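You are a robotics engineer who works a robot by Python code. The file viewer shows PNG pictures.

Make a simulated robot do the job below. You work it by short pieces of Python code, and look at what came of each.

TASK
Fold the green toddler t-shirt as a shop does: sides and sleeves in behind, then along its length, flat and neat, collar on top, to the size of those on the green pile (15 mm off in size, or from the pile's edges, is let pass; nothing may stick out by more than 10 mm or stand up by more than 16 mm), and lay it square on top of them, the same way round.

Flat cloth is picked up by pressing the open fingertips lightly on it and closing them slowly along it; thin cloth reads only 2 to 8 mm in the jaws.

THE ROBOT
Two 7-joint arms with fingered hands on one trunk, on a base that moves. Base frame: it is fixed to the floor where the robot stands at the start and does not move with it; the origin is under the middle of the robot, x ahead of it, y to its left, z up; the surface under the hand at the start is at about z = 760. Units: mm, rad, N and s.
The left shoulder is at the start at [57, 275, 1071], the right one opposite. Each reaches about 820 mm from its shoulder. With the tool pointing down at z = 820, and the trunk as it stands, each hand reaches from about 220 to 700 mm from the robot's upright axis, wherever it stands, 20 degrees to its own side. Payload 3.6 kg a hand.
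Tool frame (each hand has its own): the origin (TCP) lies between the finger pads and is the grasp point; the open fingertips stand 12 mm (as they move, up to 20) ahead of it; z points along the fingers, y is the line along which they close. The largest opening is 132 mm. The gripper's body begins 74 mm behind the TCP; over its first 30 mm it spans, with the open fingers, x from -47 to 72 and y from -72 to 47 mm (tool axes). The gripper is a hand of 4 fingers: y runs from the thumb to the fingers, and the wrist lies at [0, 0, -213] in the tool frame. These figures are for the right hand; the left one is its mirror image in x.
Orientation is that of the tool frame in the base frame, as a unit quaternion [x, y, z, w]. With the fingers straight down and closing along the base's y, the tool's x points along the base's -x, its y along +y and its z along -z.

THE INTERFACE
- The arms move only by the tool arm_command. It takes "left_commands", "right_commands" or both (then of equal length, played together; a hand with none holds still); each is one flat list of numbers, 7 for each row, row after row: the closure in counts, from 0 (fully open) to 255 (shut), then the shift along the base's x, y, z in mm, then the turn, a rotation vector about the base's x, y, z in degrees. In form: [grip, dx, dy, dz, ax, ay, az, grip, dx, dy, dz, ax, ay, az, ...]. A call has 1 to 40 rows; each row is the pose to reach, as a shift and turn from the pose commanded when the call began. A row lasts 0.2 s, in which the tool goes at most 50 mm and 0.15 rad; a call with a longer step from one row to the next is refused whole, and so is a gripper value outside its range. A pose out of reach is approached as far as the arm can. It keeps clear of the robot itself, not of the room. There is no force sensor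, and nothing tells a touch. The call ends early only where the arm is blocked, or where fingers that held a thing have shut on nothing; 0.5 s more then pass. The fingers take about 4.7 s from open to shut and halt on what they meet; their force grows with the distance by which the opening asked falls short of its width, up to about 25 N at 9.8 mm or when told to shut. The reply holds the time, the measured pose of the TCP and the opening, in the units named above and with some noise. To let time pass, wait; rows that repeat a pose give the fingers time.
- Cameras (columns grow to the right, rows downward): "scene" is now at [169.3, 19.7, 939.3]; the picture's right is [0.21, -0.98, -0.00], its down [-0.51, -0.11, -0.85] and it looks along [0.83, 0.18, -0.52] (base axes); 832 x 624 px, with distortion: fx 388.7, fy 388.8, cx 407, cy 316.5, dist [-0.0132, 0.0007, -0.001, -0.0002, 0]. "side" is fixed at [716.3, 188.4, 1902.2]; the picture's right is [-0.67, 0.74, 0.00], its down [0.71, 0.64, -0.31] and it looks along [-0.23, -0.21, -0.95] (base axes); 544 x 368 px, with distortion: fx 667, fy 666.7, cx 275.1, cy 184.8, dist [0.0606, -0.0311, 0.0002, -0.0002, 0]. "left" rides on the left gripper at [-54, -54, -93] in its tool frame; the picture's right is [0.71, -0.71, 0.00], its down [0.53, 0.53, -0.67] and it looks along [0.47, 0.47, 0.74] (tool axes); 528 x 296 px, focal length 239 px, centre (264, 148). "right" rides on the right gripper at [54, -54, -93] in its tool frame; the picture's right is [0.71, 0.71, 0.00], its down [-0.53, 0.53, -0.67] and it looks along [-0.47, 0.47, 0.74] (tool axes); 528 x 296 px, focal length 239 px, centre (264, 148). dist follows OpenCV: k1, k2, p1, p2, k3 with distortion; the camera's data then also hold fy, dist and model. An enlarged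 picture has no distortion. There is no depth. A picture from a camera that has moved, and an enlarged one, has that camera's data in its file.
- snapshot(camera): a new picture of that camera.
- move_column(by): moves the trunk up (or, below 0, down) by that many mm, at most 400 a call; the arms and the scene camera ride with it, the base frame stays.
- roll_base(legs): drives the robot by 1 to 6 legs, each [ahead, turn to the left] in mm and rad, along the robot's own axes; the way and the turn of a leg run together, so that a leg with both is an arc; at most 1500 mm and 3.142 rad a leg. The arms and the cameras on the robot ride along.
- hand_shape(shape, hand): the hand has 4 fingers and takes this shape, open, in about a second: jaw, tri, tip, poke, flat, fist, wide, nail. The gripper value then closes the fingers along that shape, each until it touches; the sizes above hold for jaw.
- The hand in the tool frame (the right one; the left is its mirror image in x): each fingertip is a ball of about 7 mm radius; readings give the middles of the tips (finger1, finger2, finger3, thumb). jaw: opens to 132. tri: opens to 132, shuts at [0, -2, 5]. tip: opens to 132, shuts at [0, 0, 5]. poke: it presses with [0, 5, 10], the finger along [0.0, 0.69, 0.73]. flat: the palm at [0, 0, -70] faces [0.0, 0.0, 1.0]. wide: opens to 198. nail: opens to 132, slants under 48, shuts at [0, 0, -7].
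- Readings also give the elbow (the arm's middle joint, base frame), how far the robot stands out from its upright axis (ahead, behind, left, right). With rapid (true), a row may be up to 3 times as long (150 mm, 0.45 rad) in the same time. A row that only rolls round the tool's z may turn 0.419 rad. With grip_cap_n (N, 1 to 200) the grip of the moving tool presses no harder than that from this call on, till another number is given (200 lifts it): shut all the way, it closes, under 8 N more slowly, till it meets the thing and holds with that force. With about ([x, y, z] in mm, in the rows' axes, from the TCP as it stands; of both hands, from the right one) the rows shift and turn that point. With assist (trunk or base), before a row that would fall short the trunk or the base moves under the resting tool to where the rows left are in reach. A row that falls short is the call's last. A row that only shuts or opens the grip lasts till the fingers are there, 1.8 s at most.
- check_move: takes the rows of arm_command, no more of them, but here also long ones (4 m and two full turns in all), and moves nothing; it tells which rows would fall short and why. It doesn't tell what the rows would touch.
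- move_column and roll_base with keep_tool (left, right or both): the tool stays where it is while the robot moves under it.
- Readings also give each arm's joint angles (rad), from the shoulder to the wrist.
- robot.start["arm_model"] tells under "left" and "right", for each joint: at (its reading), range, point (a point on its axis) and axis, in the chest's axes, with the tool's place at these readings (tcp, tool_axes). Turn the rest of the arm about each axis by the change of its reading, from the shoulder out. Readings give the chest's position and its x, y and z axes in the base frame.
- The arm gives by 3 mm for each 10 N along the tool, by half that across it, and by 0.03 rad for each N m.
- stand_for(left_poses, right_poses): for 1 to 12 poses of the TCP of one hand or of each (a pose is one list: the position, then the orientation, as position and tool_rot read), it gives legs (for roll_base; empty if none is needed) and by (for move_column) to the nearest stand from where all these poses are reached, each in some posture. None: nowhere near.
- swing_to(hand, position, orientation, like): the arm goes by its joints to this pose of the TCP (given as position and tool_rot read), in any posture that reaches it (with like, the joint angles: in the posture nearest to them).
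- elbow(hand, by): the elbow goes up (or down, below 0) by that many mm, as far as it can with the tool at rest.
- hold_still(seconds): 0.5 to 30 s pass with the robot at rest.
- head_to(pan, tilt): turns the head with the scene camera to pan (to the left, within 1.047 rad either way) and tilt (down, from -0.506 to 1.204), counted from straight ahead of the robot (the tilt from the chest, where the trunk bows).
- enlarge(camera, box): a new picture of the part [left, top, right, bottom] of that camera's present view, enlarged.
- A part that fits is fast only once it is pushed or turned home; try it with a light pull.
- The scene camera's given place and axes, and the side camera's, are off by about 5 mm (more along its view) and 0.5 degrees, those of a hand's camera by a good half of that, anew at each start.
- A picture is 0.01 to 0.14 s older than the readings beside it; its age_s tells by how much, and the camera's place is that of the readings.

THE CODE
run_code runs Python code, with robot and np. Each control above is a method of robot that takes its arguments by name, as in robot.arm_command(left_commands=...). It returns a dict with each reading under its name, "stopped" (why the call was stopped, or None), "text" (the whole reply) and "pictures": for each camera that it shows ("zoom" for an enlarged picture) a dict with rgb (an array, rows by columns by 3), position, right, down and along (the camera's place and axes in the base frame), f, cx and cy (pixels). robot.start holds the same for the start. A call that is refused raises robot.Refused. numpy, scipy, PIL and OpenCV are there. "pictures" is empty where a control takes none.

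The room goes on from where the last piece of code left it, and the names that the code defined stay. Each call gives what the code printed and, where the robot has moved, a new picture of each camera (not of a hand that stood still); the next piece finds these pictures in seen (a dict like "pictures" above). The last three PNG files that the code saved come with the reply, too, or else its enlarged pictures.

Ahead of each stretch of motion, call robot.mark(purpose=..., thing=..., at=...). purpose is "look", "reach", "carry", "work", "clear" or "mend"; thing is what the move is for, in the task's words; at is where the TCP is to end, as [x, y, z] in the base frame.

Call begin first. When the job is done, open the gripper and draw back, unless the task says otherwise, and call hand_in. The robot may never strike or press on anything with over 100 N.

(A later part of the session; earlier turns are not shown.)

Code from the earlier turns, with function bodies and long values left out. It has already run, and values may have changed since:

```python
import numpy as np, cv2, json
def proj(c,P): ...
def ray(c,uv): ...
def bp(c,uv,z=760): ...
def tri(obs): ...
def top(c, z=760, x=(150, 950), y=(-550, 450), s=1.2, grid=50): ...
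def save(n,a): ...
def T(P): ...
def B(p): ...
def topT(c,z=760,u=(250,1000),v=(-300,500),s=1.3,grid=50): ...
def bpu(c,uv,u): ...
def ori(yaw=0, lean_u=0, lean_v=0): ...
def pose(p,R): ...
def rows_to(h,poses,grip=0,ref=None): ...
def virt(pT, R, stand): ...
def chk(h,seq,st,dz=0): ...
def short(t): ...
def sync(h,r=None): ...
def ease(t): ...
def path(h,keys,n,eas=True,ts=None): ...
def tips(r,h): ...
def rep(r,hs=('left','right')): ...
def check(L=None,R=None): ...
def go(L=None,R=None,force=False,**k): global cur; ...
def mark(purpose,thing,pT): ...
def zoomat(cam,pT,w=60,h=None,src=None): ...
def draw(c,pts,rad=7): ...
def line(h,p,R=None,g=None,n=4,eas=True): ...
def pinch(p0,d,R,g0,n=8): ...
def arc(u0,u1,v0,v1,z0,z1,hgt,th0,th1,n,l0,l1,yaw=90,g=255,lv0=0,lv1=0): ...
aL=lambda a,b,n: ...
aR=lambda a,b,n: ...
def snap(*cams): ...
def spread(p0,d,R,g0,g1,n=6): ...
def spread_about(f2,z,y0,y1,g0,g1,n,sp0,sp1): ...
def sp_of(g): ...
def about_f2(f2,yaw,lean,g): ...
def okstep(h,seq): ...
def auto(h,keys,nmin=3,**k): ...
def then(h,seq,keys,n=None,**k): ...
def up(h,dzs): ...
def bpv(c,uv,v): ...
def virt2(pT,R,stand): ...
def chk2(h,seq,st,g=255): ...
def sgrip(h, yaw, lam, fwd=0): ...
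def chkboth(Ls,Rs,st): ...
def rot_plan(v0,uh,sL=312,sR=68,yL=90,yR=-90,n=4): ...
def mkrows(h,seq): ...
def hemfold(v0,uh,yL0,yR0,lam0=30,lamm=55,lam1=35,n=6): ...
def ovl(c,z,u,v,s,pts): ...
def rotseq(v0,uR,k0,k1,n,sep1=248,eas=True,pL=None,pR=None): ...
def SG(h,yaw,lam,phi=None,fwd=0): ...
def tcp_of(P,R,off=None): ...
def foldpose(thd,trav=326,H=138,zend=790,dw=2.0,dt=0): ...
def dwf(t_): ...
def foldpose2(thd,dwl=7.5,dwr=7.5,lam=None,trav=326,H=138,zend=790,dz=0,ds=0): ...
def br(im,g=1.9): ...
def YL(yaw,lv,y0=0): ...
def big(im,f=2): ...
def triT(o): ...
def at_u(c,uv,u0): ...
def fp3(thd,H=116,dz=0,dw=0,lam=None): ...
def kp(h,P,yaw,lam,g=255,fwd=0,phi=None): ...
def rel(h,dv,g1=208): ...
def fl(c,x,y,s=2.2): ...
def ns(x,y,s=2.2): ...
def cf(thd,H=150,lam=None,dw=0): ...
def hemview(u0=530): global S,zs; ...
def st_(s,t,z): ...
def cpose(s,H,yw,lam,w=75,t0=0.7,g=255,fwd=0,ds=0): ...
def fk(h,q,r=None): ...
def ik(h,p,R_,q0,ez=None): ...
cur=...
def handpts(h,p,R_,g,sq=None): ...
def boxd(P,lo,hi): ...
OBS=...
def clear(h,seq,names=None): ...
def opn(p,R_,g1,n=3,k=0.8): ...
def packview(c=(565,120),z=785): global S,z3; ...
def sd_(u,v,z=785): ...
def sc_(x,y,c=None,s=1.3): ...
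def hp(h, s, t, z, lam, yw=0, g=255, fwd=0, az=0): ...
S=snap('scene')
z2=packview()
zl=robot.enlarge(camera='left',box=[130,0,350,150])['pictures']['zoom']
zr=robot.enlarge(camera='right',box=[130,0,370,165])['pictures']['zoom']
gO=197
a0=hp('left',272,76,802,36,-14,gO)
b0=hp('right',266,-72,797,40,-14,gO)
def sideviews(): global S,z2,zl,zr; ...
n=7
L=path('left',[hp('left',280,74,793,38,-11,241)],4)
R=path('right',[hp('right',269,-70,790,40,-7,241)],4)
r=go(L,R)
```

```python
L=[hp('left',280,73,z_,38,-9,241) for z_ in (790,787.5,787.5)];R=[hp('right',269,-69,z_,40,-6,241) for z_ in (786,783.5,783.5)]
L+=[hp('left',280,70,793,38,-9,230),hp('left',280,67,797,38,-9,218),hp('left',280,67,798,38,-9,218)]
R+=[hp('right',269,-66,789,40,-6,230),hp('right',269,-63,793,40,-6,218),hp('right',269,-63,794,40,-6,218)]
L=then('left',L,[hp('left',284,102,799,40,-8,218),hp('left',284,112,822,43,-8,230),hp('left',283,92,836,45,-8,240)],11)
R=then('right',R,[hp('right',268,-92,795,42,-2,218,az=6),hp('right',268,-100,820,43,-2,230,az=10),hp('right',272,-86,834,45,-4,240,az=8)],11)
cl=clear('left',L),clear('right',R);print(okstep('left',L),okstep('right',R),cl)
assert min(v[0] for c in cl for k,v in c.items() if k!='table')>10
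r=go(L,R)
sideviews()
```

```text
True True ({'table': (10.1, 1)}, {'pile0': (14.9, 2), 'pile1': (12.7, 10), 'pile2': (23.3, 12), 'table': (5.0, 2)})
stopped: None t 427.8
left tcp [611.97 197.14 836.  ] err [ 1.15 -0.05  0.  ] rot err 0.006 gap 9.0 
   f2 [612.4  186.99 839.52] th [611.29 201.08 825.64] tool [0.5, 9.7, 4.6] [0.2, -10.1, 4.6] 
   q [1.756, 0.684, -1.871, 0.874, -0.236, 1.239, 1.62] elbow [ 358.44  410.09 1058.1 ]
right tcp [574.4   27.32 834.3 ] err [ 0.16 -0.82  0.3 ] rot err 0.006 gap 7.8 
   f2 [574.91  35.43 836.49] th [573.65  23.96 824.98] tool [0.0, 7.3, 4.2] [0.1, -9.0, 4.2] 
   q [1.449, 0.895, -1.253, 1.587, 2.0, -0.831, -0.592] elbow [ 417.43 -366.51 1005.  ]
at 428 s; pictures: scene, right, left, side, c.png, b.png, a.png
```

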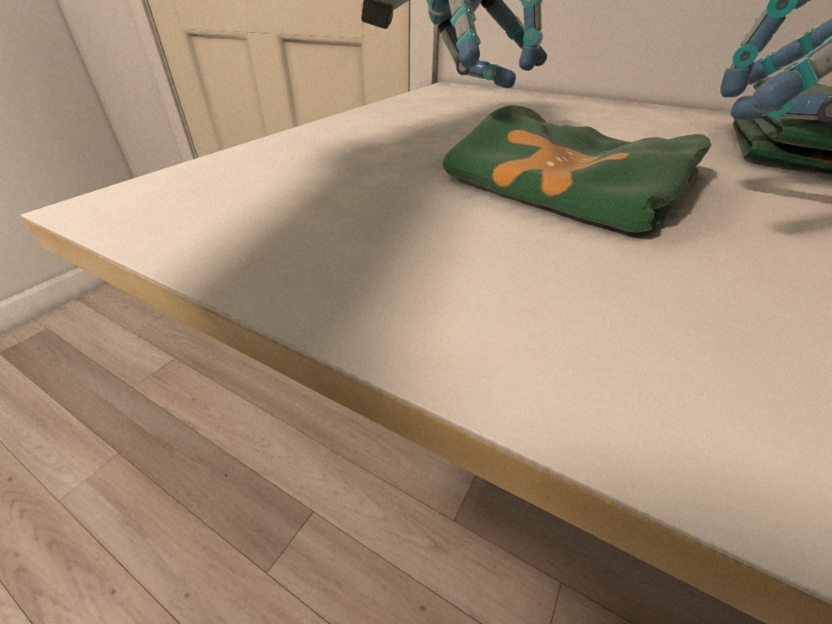

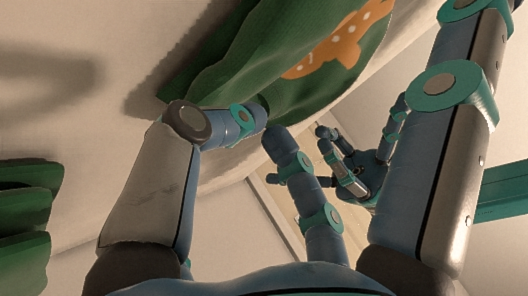

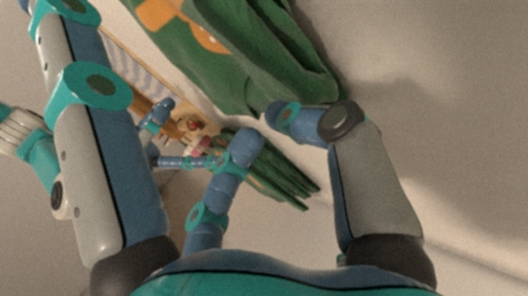

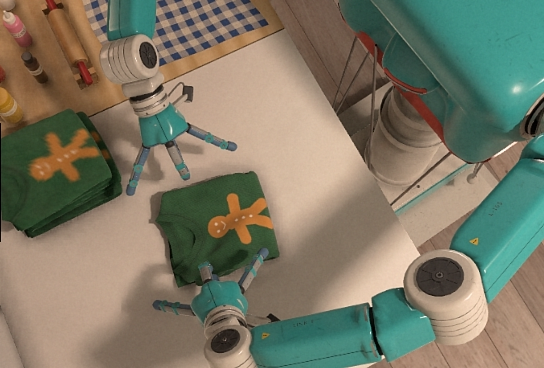

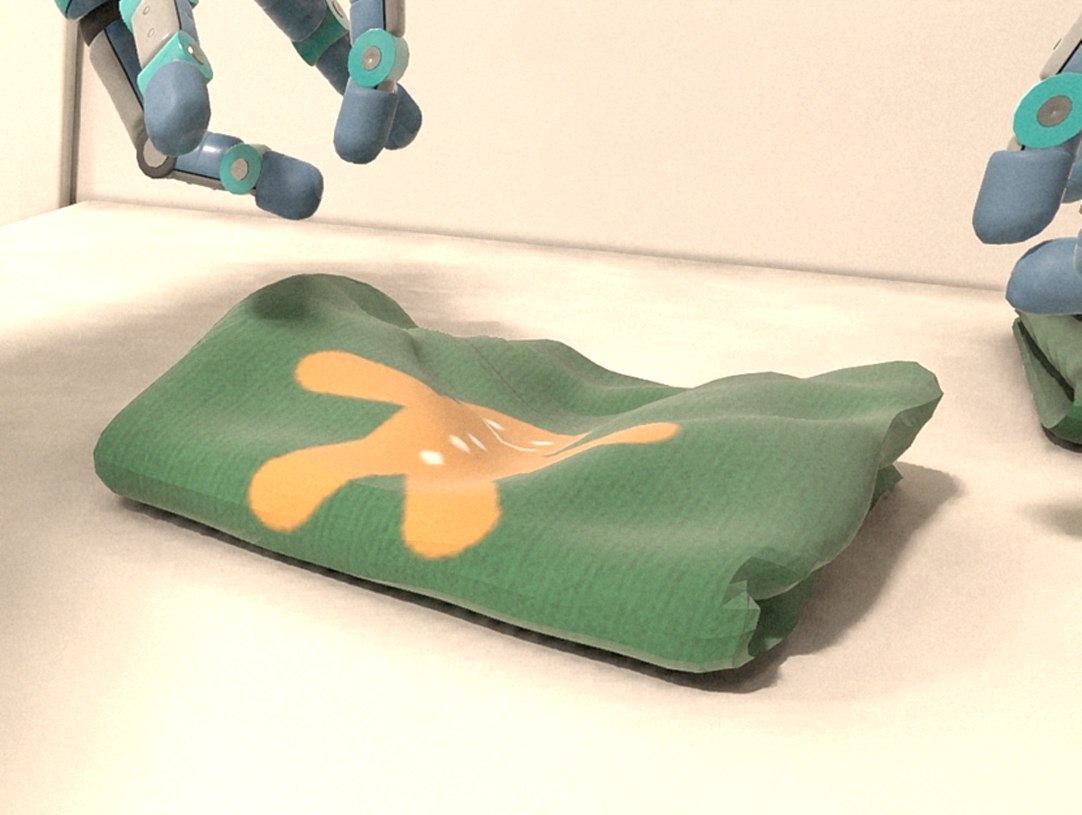

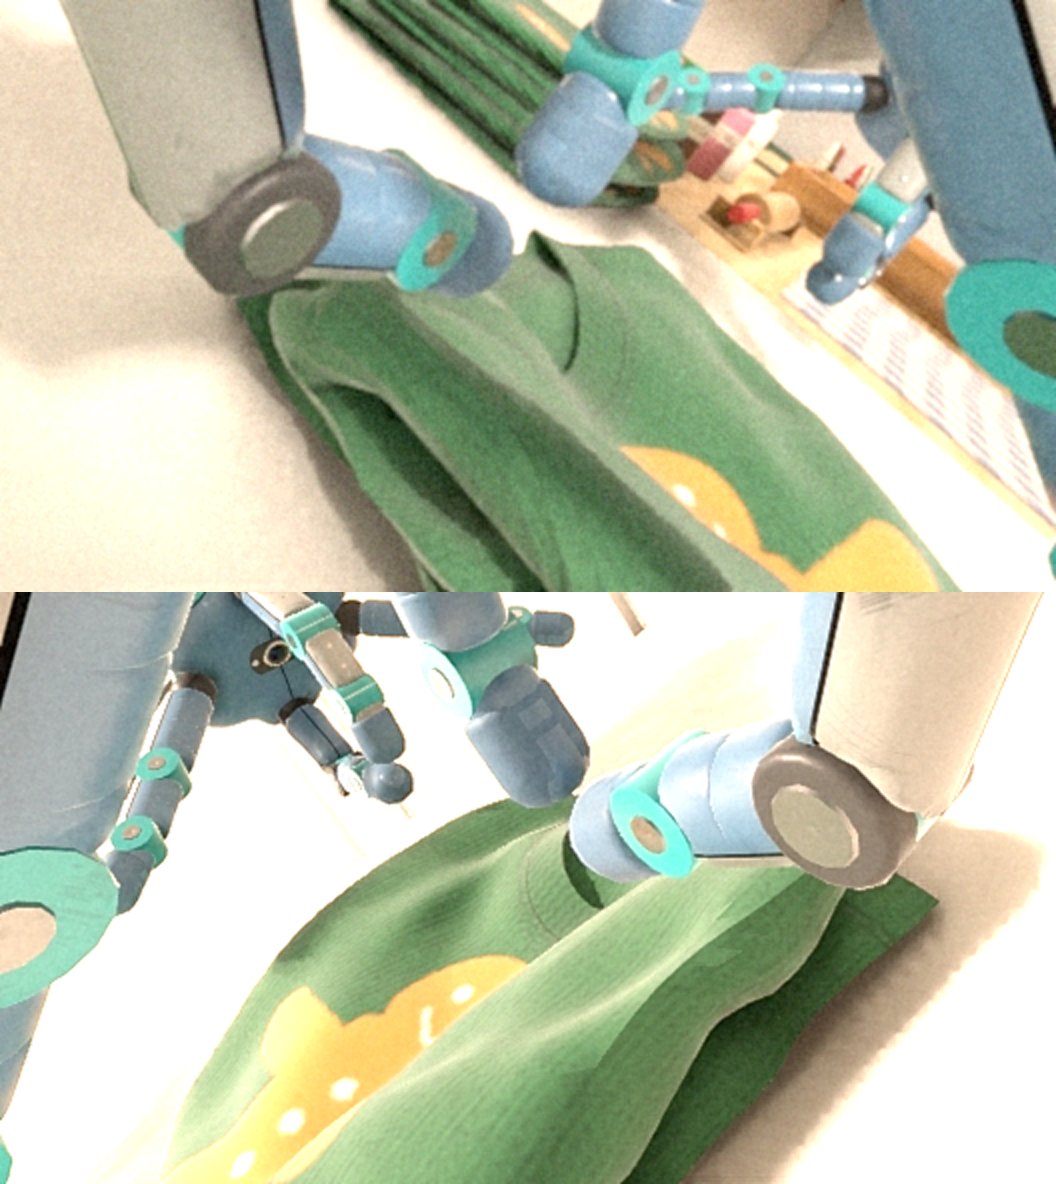

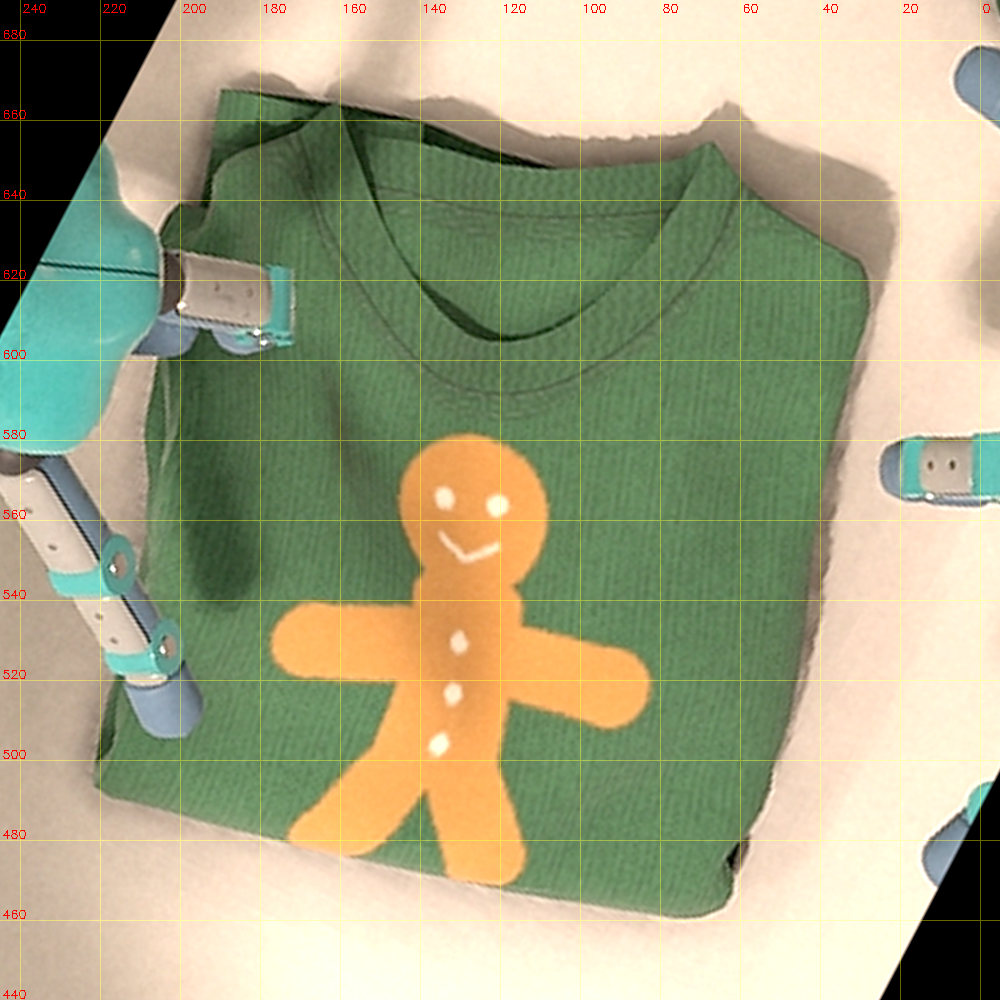

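```python
def pat(h,s,t,zl_,az=0,zu=818,lam=45,yw=-5,g=240):
    return [hp(h,s,t,z_,lam,yw,g,az=az) for z_ in (zu,803,793,zl_,zl_,zl_,801,zu)]
L=[hp('left',272,78,828,45,-6,240)]+pat('left',262,69,787.5)
R=[hp('right',264,-72,828,45,-4,240,az=6)]+pat('right',258,-58,785.5,az=4)
cl=clear('left',L),clear('right',R);print(okstep('left',L),okstep('right',R),cl)
assert min(v[0] for c in cl for k,v in c.items() if k!='table')>10
mark('work','green toddler t-shirt (pat the sides flat)',L[4][0])
r=go(L[:7],R[:7])
print(tips(r,'left'),tips(r,'right'))
sideviews()
```

```text
True True ({'table': (3.7, 4)}, {'pile0': (35.0, 4), 'pile1': (38.5, 4), 'table': (1.7, 4)})
stopped: None t 429.7
left tcp [587.96 177.54 788.6 ] err [1.24 0.09 1.1 ] rot err 0.001 gap 7.8 
   f2 [587.84 167.39 792.14] th [587.54 179.81 778.8 ] tool [0.5, 9.7, 4.6] [0.0, -8.5, 5.4] 
   q [1.705, 0.707, -1.869, 1.051, -0.274, 1.068, 1.567] elbow [ 355.18  421.57 1044.  ]
right tcp [564.31  56.75 786.2 ] err [-0.11 -1.12  0.7 ] rot err 0.007 gap 7.4 
   f2 [565.71  67.27 789.72] th [563.21  53.45 776.9 ] tool [0.2, 10.0, 5.0] [0.1, -9.0, 4.2] 
   q [1.422, 0.817, -1.342, 1.611, 1.829, -0.679, -0.4] elbow [ 422.94 -347.32  986.  ]
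[[496.73 188.9  798.66]
 [587.84 167.39 792.14]
 [684.74 175.2  789.61]
 [587.54 179.81 778.8 ]] [[473.26  64.05 795.07]
 [565.71  67.27 789.72]
 [658.93  37.59 786.68]
 [563.21  53.45 776.9 ]]
at 430 s; pictures: scene, right, left, side, c.png, b.png, a.png
```

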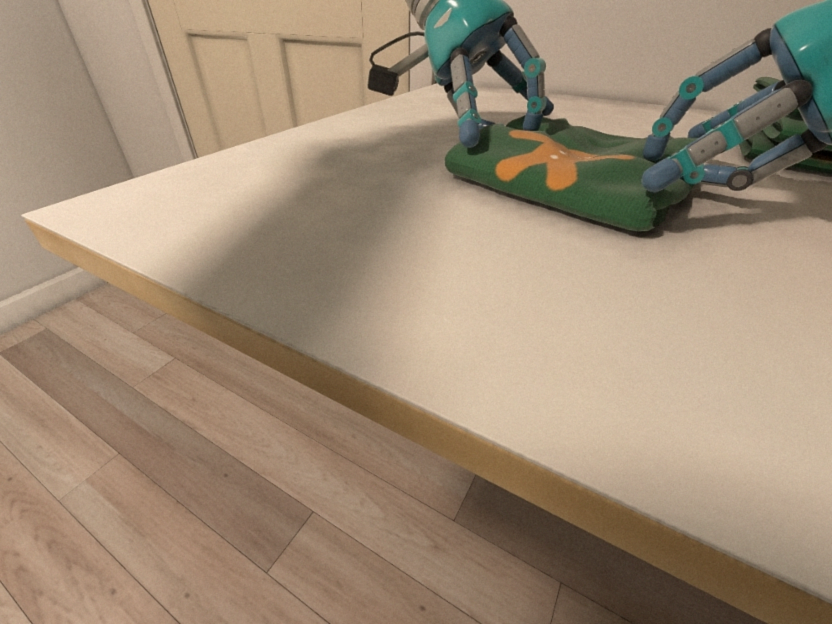

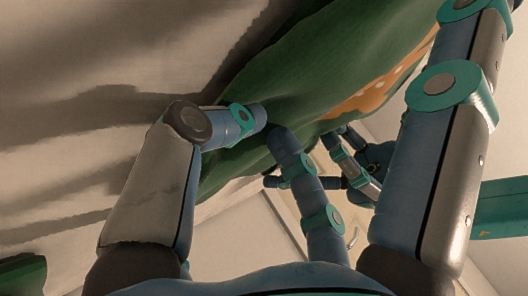

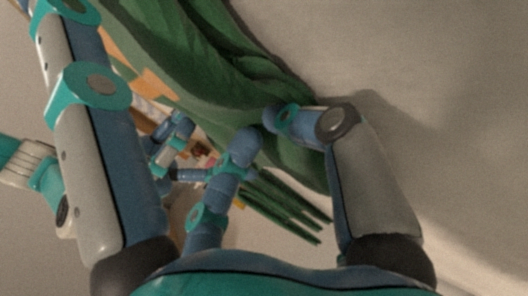

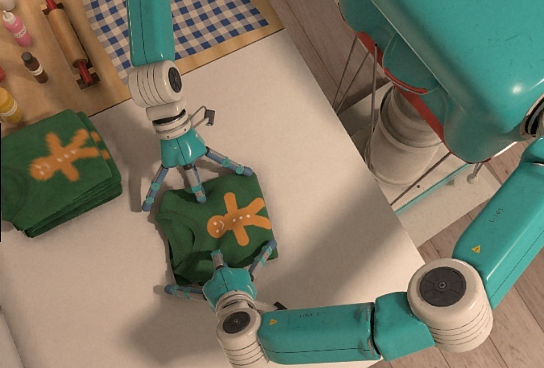

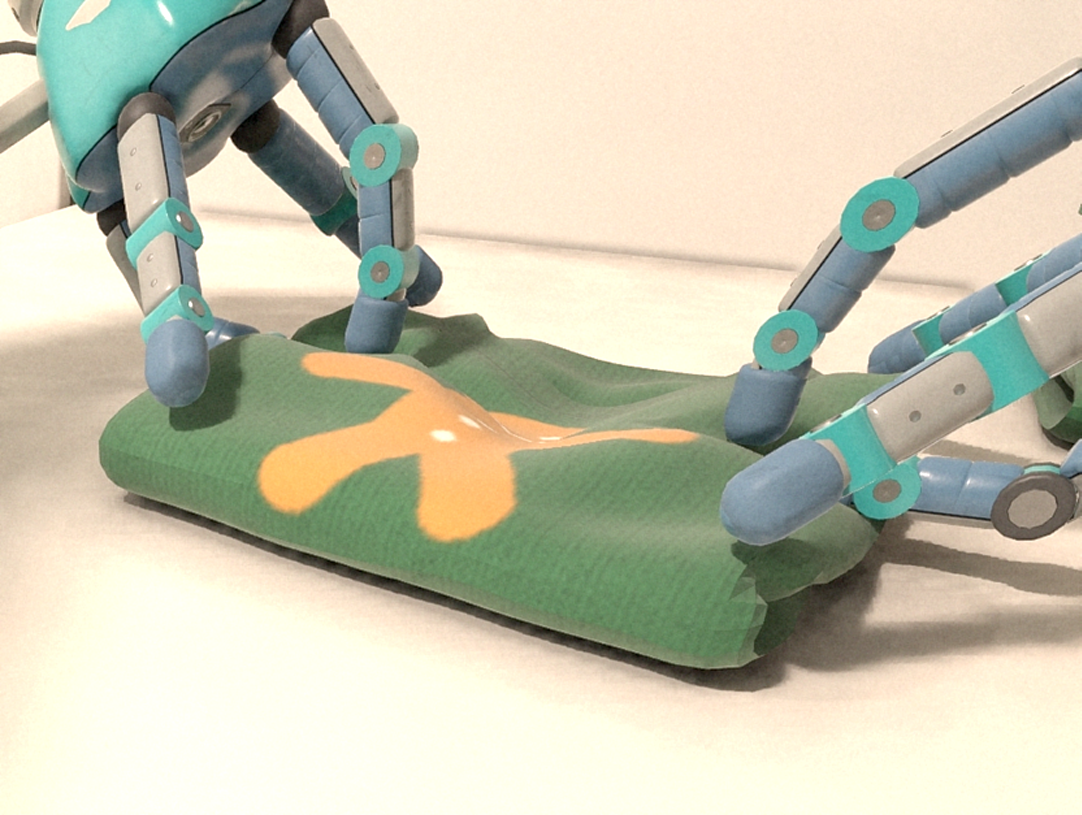

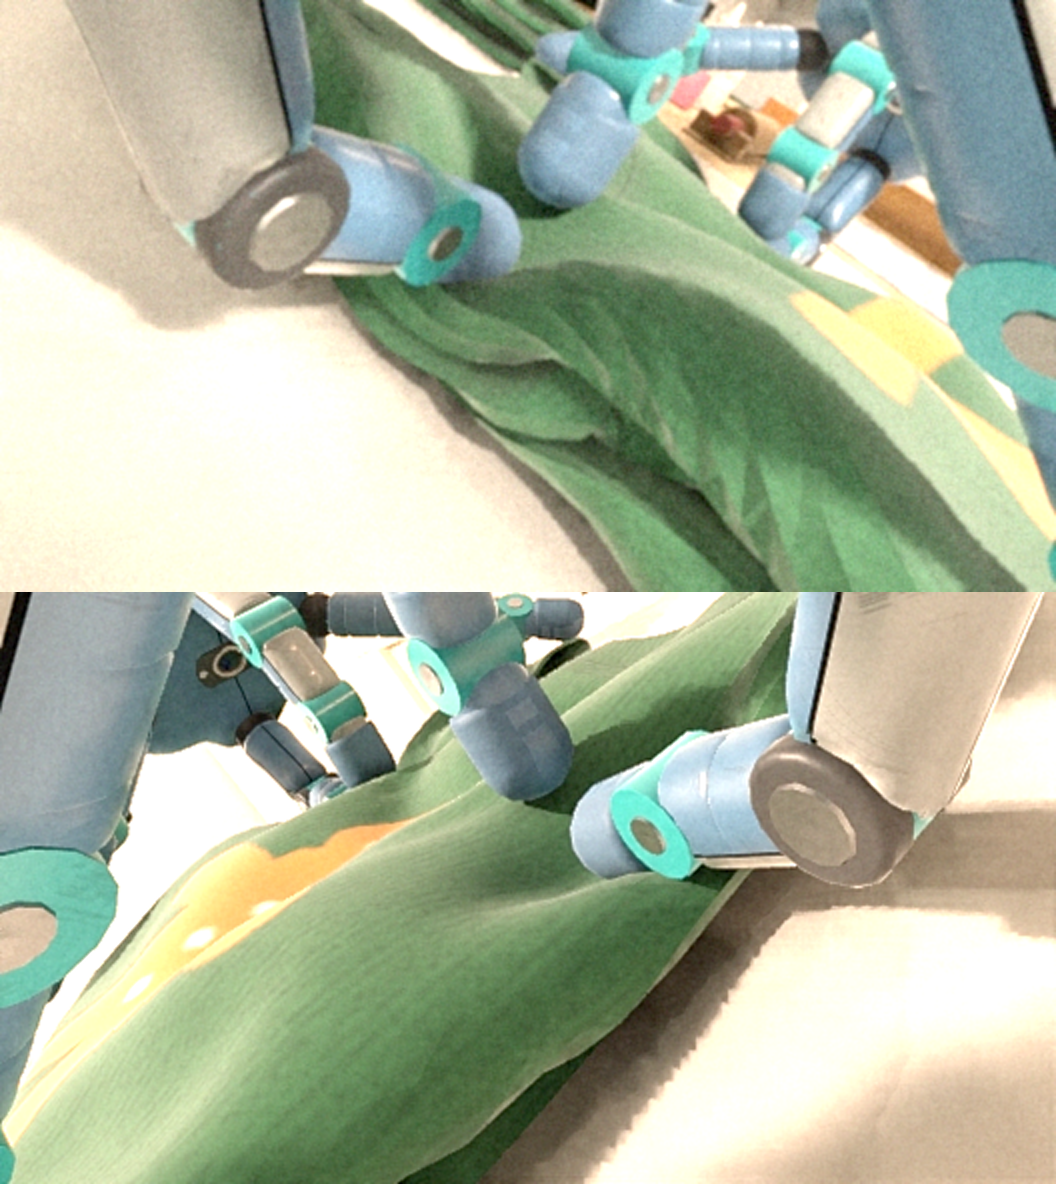

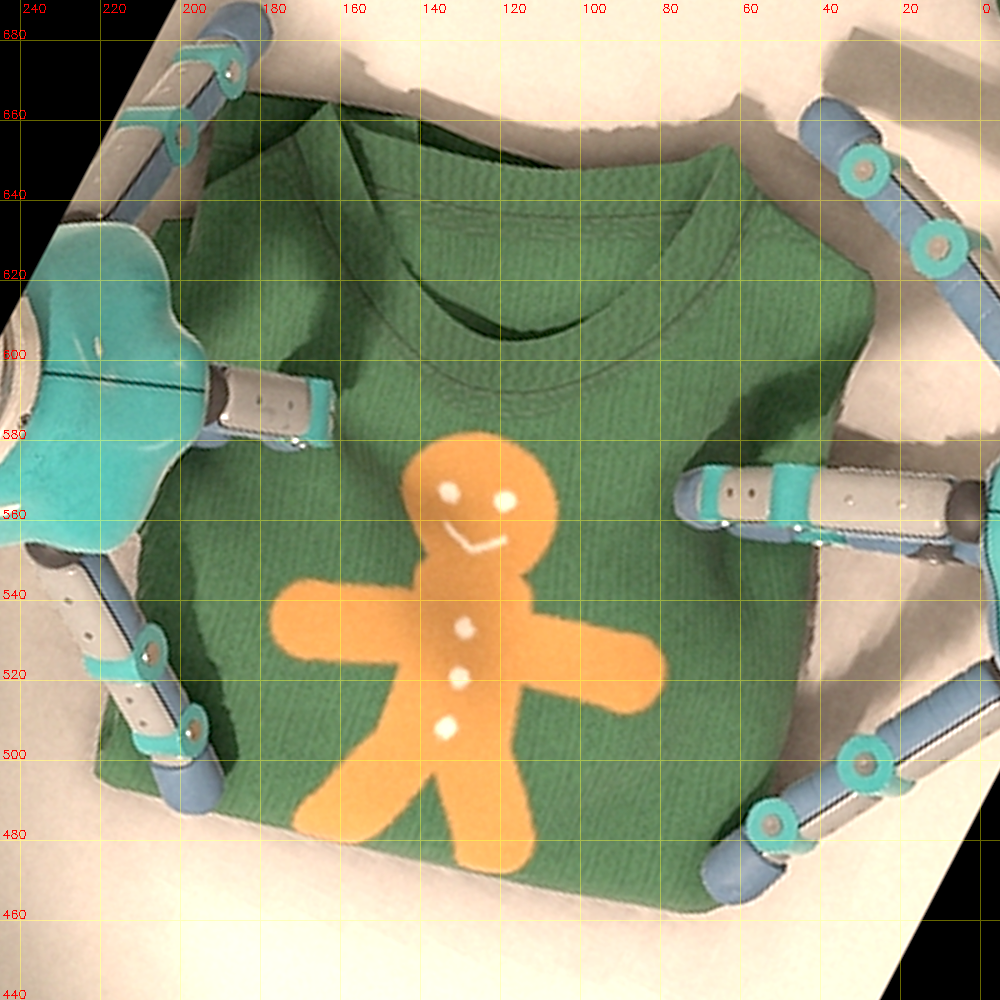

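```python
def pat(h,s,t,zl_,az=0,zu=816,lam=42,yw=-5,g=240):
    return [hp(h,s,t,z_,lam,yw,g,az=az) for z_ in (zu,800,790,zl_,zl_,zl_,800,zu)]
L=[hp('left',262,69,z_,42,-5,240) for z_ in (785,785,800,816)]+[hp('left',240,68,820,42,-5,240)]+pat('left',218,66,784.5,yw=-3)+[hp('left',260,68,822,42,-5,240)]+pat('left',300,69,784.5)
R=[hp('right',258,-58,z_,42,-5,240,az=4) for z_ in (782.5,782.5,800,816)]+[hp('right',235,-56,820,42,-5,240,az=2)]+pat('right',212,-53,782.5,yw=-3)+[hp('right',254,-56,822,42,-5,240,az=5)]+pat('right',296,-58,782.5,az=8)
L=then('left',L,[hp('left',285,125,850,42,0,232)],5);R=then('right',R,[hp('right',255,-100,855,38,0,232,az=12)],5)
cl=clear('left',L),clear('right',R);print(okstep('left',L),okstep('right',R),cl)
assert min(v[0] for c in cl for k,v in c.items() if k!='table')>10
r=go(L,R)
z2=packview()
```

```text
True True ({'table': (3.7, 8)}, {'pile0': (27.5, 17), 'pile1': (21.4, 19), 'pile2': (27.3, 19), 'table': (1.7, 8)})
stopped: None t 435.6
left tcp [617.86 229.78 849.9 ] err [ 0.3   0.23 -0.1 ] rot err 0.005 gap 12.5 
   f2 [616.6  218.71 854.11] th [618.45 235.3  838.87] tool [0.3, 11.1, 4.3] [-0.2, -11.5, 4.5] 
   q [1.761, 0.712, -1.826, 0.813, -0.332, 1.33, 1.503] elbow [ 355.62  417.47 1061.  ]
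right tcp [555.49  15.57 855.1 ] err [ 0.1  -1.17  0.1 ] rot err 0.006 gap 9.8 
   f2 [554.66  28.22 858.25] th [555.93   9.22 844.45] tool [0.0, 11.9, 5.4] [0.0, -11.6, 4.4] 
   q [1.548, 0.929, -1.279, 1.639, 1.993, -0.955, -0.613] elbow [ 417.11 -366.52 1033.  ]
at 436 s; pictures: scene, right, left, side, a.png, c.png, b.png
```

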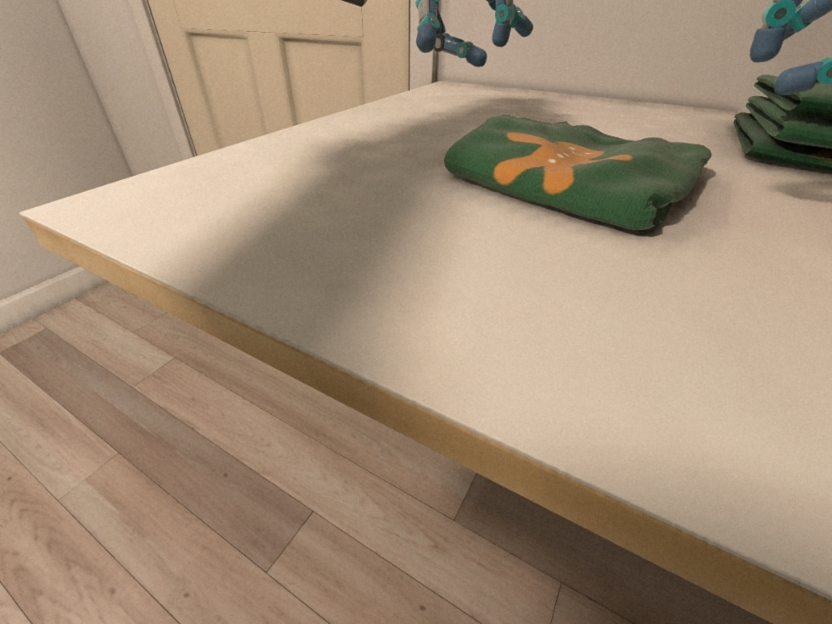

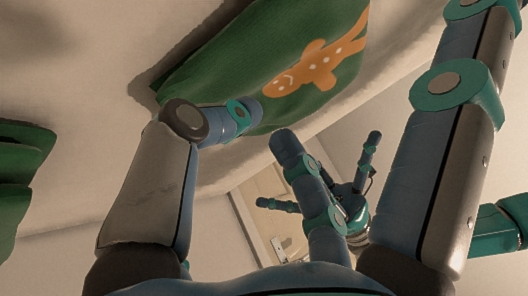

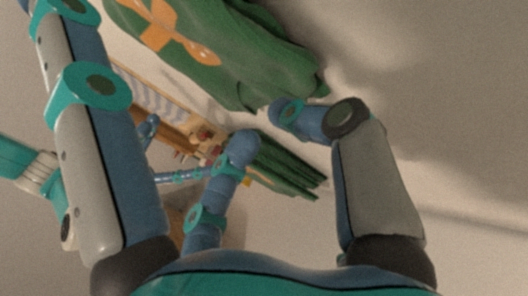

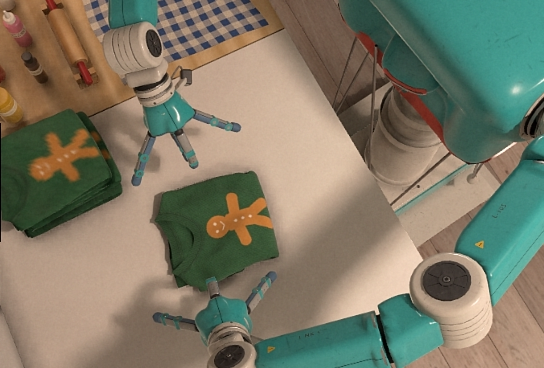

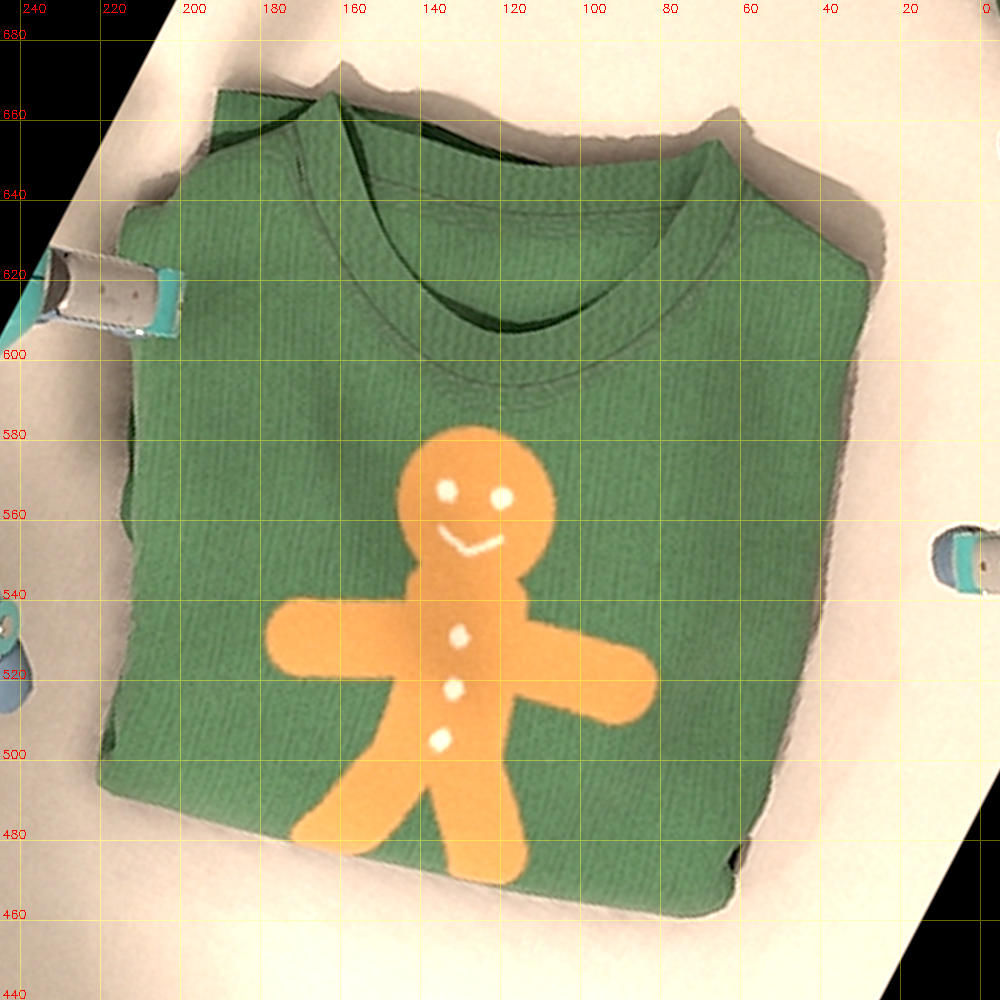

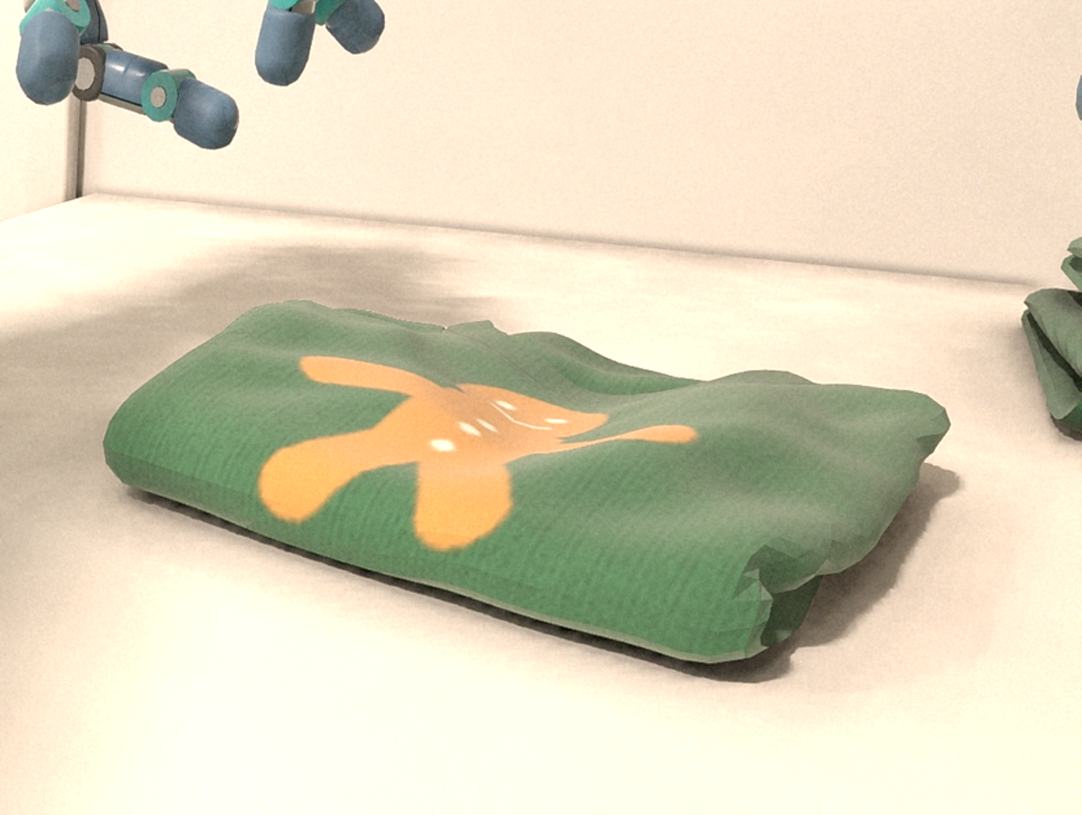

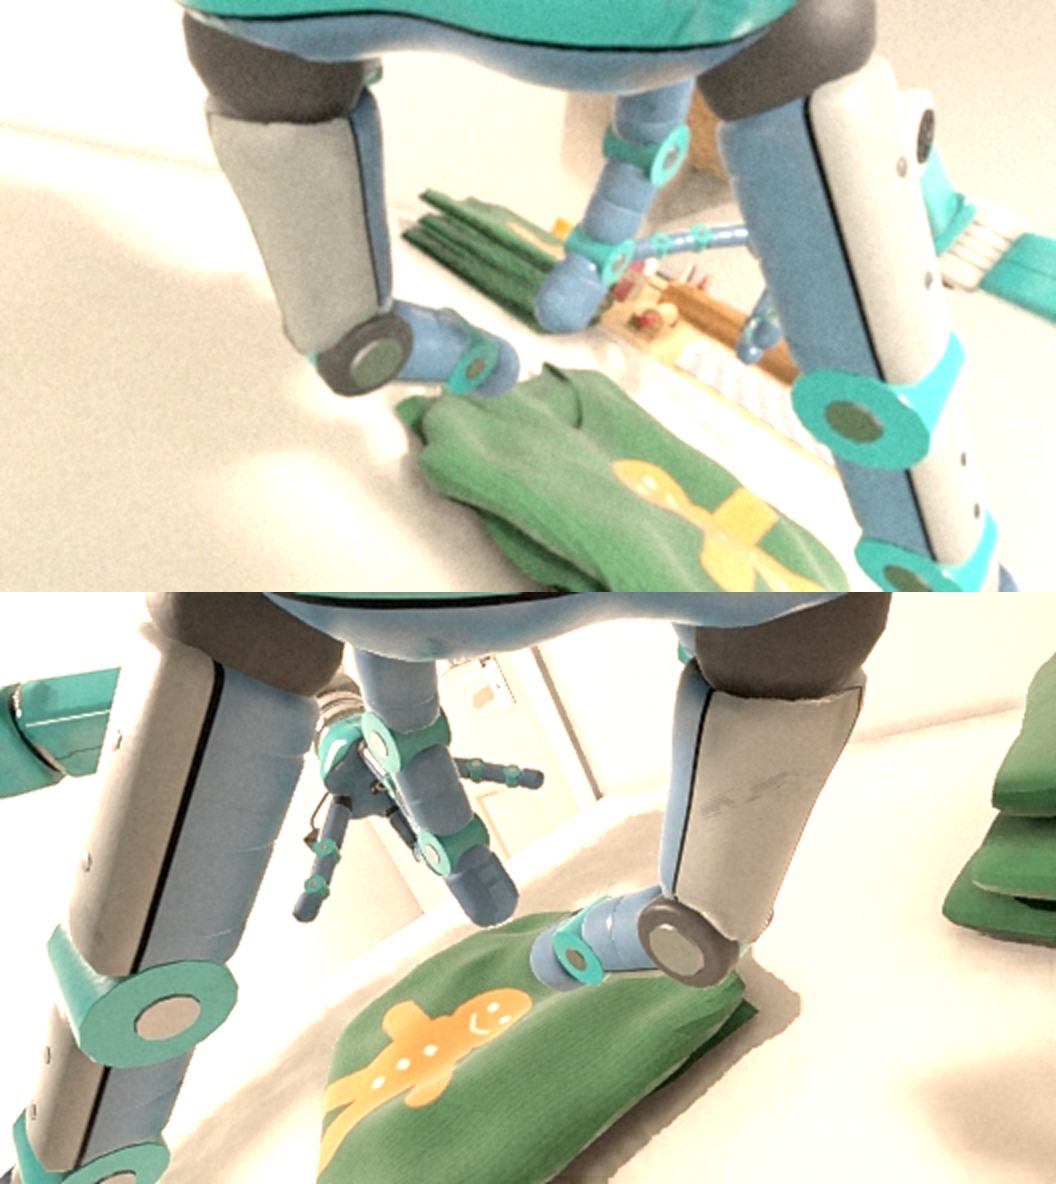

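```python
for n,a,b in [('L hand tip',(530,178.5),(301,365)),('R hand tip',(519,81),(697,437)),('button3',(505,135),(441,445)),('button1',(531,130.5),(487,425)),('eye L',(567.5,133),(507,405)),('eye R',(565.5,119.5),(556,421)),('R shoulder',(622,28.5),(948,420)),('L collar',(666.5,162),(490,322))]:
    print(n,triT([sd_(*a),sc_(*b)]))
for n,(x,y) in dict(Ltop=(295,301),Ledge=(220,332),Rtop=(770,371),Rarm=(700,425),foldL=(125,400)).items():
    print(n,[at_u(z2,(x/1.3,y/1.3),u_).round() for u_ in (500,530,560,590,620)])
zl=robot.enlarge(camera='left',box=[170,0,370,130])['pictures']['zoom']
save('a.png',big(br(np.ascontiguousarray(zl['rgb'][::-1,::-1]),2.3),2.4))
zs=zoomat('side',(610,195,785),w=50,src=S)
save('c.png',big(br(zs['rgb'],2.3),2.2))
```

```text
L hand tip (array([530.15, 180.07, 789.73]), array([0.6, 0.6]))
R hand tip (array([519.32,  82.18, 788.92]), array([0., 0.]))
button3 (array([504.7 , 134.91, 782.83]), array([0.5, 0.5]))
button1 (array([530.72, 129.86, 781.61]), array([0.3, 0.3]))
eye L (array([567.15, 131.48, 777.49]), array([0.4, 0.4]))
eye R (array([565.08, 117.5 , 775.81]), array([0.5, 0.5]))
R shoulder (array([622.15,  25.2 , 775.29]), array([0.1, 0.1]))
L collar (array([667.09, 159.42, 776.38]), array([0.5, 0.5]))
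Ltop [array([500., 175., 811.]), array([530., 185., 805.]), array([560., 194., 798.]), array([590., 204., 792.]), array([620., 213., 786.])]
Ledge [array([500., 193., 802.]), array([530., 204., 795.]), array([560., 216., 788.]), array([590., 227., 781.]), array([620., 238., 773.])]
Rtop [array([500.,  73., 809.]), array([530.,  73., 802.]), array([560.,  72., 795.]), array([590.,  72., 789.]), array([620.,  72., 782.])]
Rarm [array([500.,  82., 797.]), array([530.,  83., 789.]), array([560.,  83., 781.]), array([590.,  84., 773.]), array([620.,  84., 766.])]
foldL [array([500., 218., 783.]), array([530., 231., 774.]), array([560., 245., 765.]), array([590., 259., 756.]), array([620., 272., 747.])]
at 436 s; pictures: a.png, c.png
```

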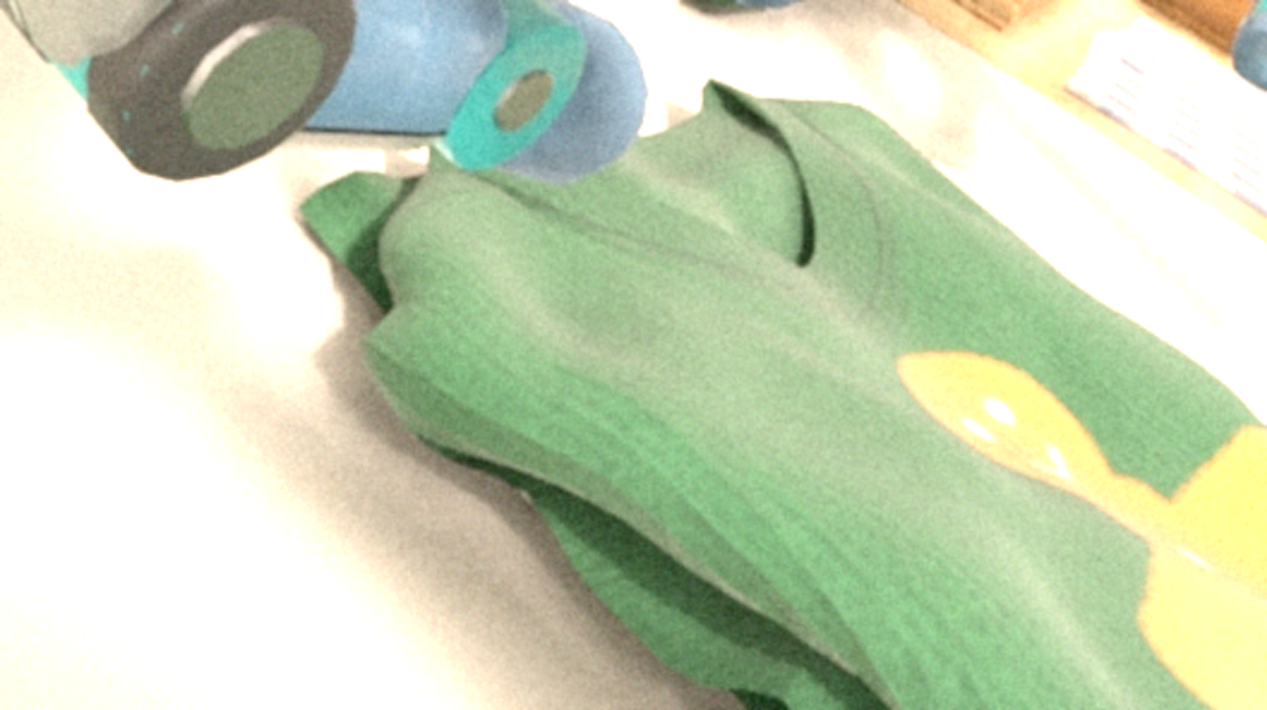

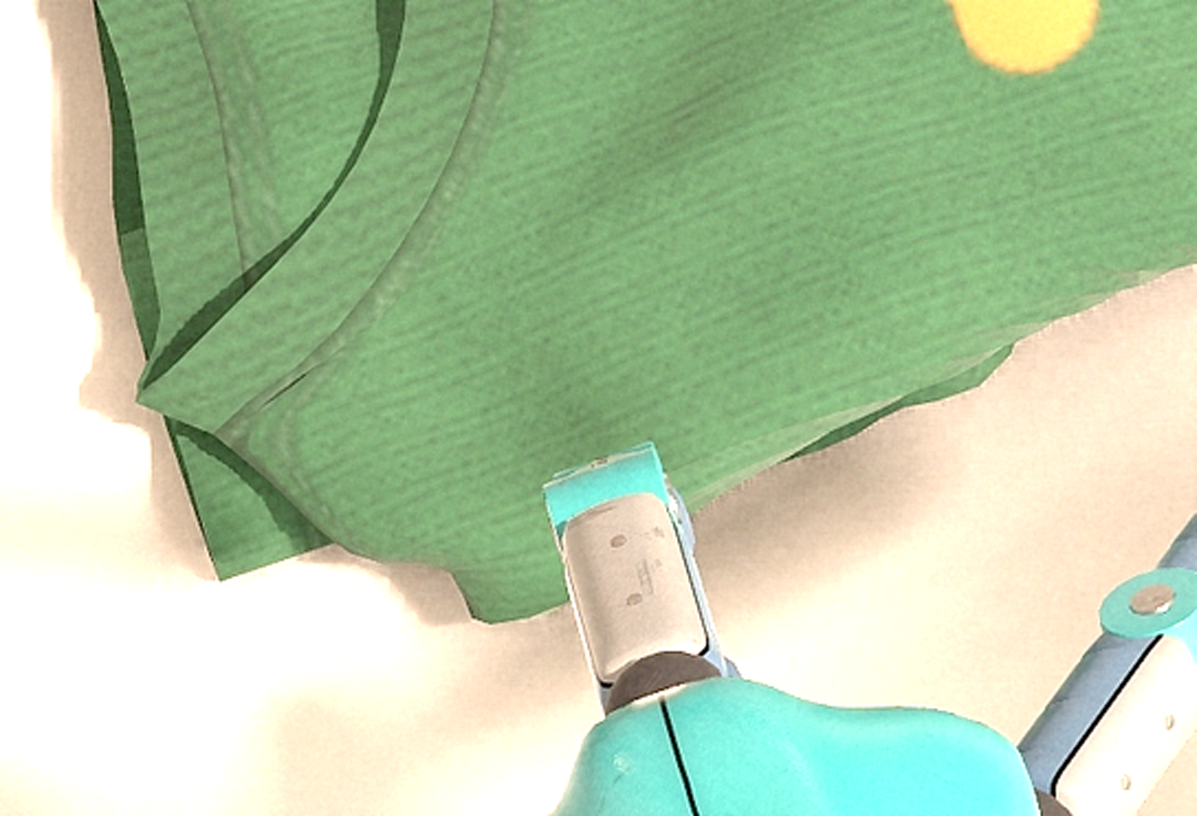

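```python
import inspect
z2=packview()
print(cur['text'] if 'text' in cur else cur)
print(OBS)
```

```text
time: 435.6
left_position: [659.2, 2.3, 849.9]
left_tool_rot: [0.906, -0.228, -0.087, 0.347]
left_finger_gap: 12.5
left_shape: tip
left_fingertips: [[-92.3, 0.4, -5.8], [0.3, 11.1, 4.3], [96.4, 0.9, -8.9], [-0.2, -11.5, 4.5]]
left_joint angles: [1.761, 0.712, -1.826, 0.813, -0.332, 1.33, 1.503]
left_elbow: [477.9, 269.0, 1061.0]
right_position: [526.7, -177.2, 855.1]
right_tool_rot: [0.135, 0.935, 0.325, 0.048]
right_finger_gap: 9.8
right_shape: tip
right_fingertips: [[93.9, 0.3, -6.8], [0.0, 11.9, 5.4], [-96.1, -0.3, -9.2], [0.0, -11.6, 4.4]]
right_joint angles: [1.548, 0.929, -1.279, 1.639, 1.993, -0.955, -0.613]
right_elbow: [264.9, -488.0, 1033.0]
left joints allow a turn about the tool's z of: [4.712, -1.745]
right joints allow a turn about the tool's z of: [4.189, -2.443]
trunk travel left (down, up): [-277.0, 399.0]
robot x, y, heading: [36.1, 6.9, -0.235]
stands out: [710.0, 260.0, 430.0, 500.0]
chest position: [62.0, 3.9, 999.0]
chest axes: [[0.965, -0.2355, -0.1154], [0.2371, 0.9715, 0.0], [0.1121, -0.0273, 0.9933]]
head pan, tilt: [0.419, 0.681]
{'pile0': ((670, -175, 760), (868, -3, 780)), 'pile1': ((670, -180, 780), (870, -10, 799)), 'pile2': ((683, -185, 799), (880, -16, 820)), 'table': ((272, -900, 700), (947, 448, 760)), 'wall': ((947, -900, 700), (1100, 900, 2000)), 'shelf': ((715, -900, 1125), (947, -205, 1170)), 'jar': ((768, -280, 760), (830, -222, 855))}
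at 436 s; pictures: a.png, c.png, b.png
```

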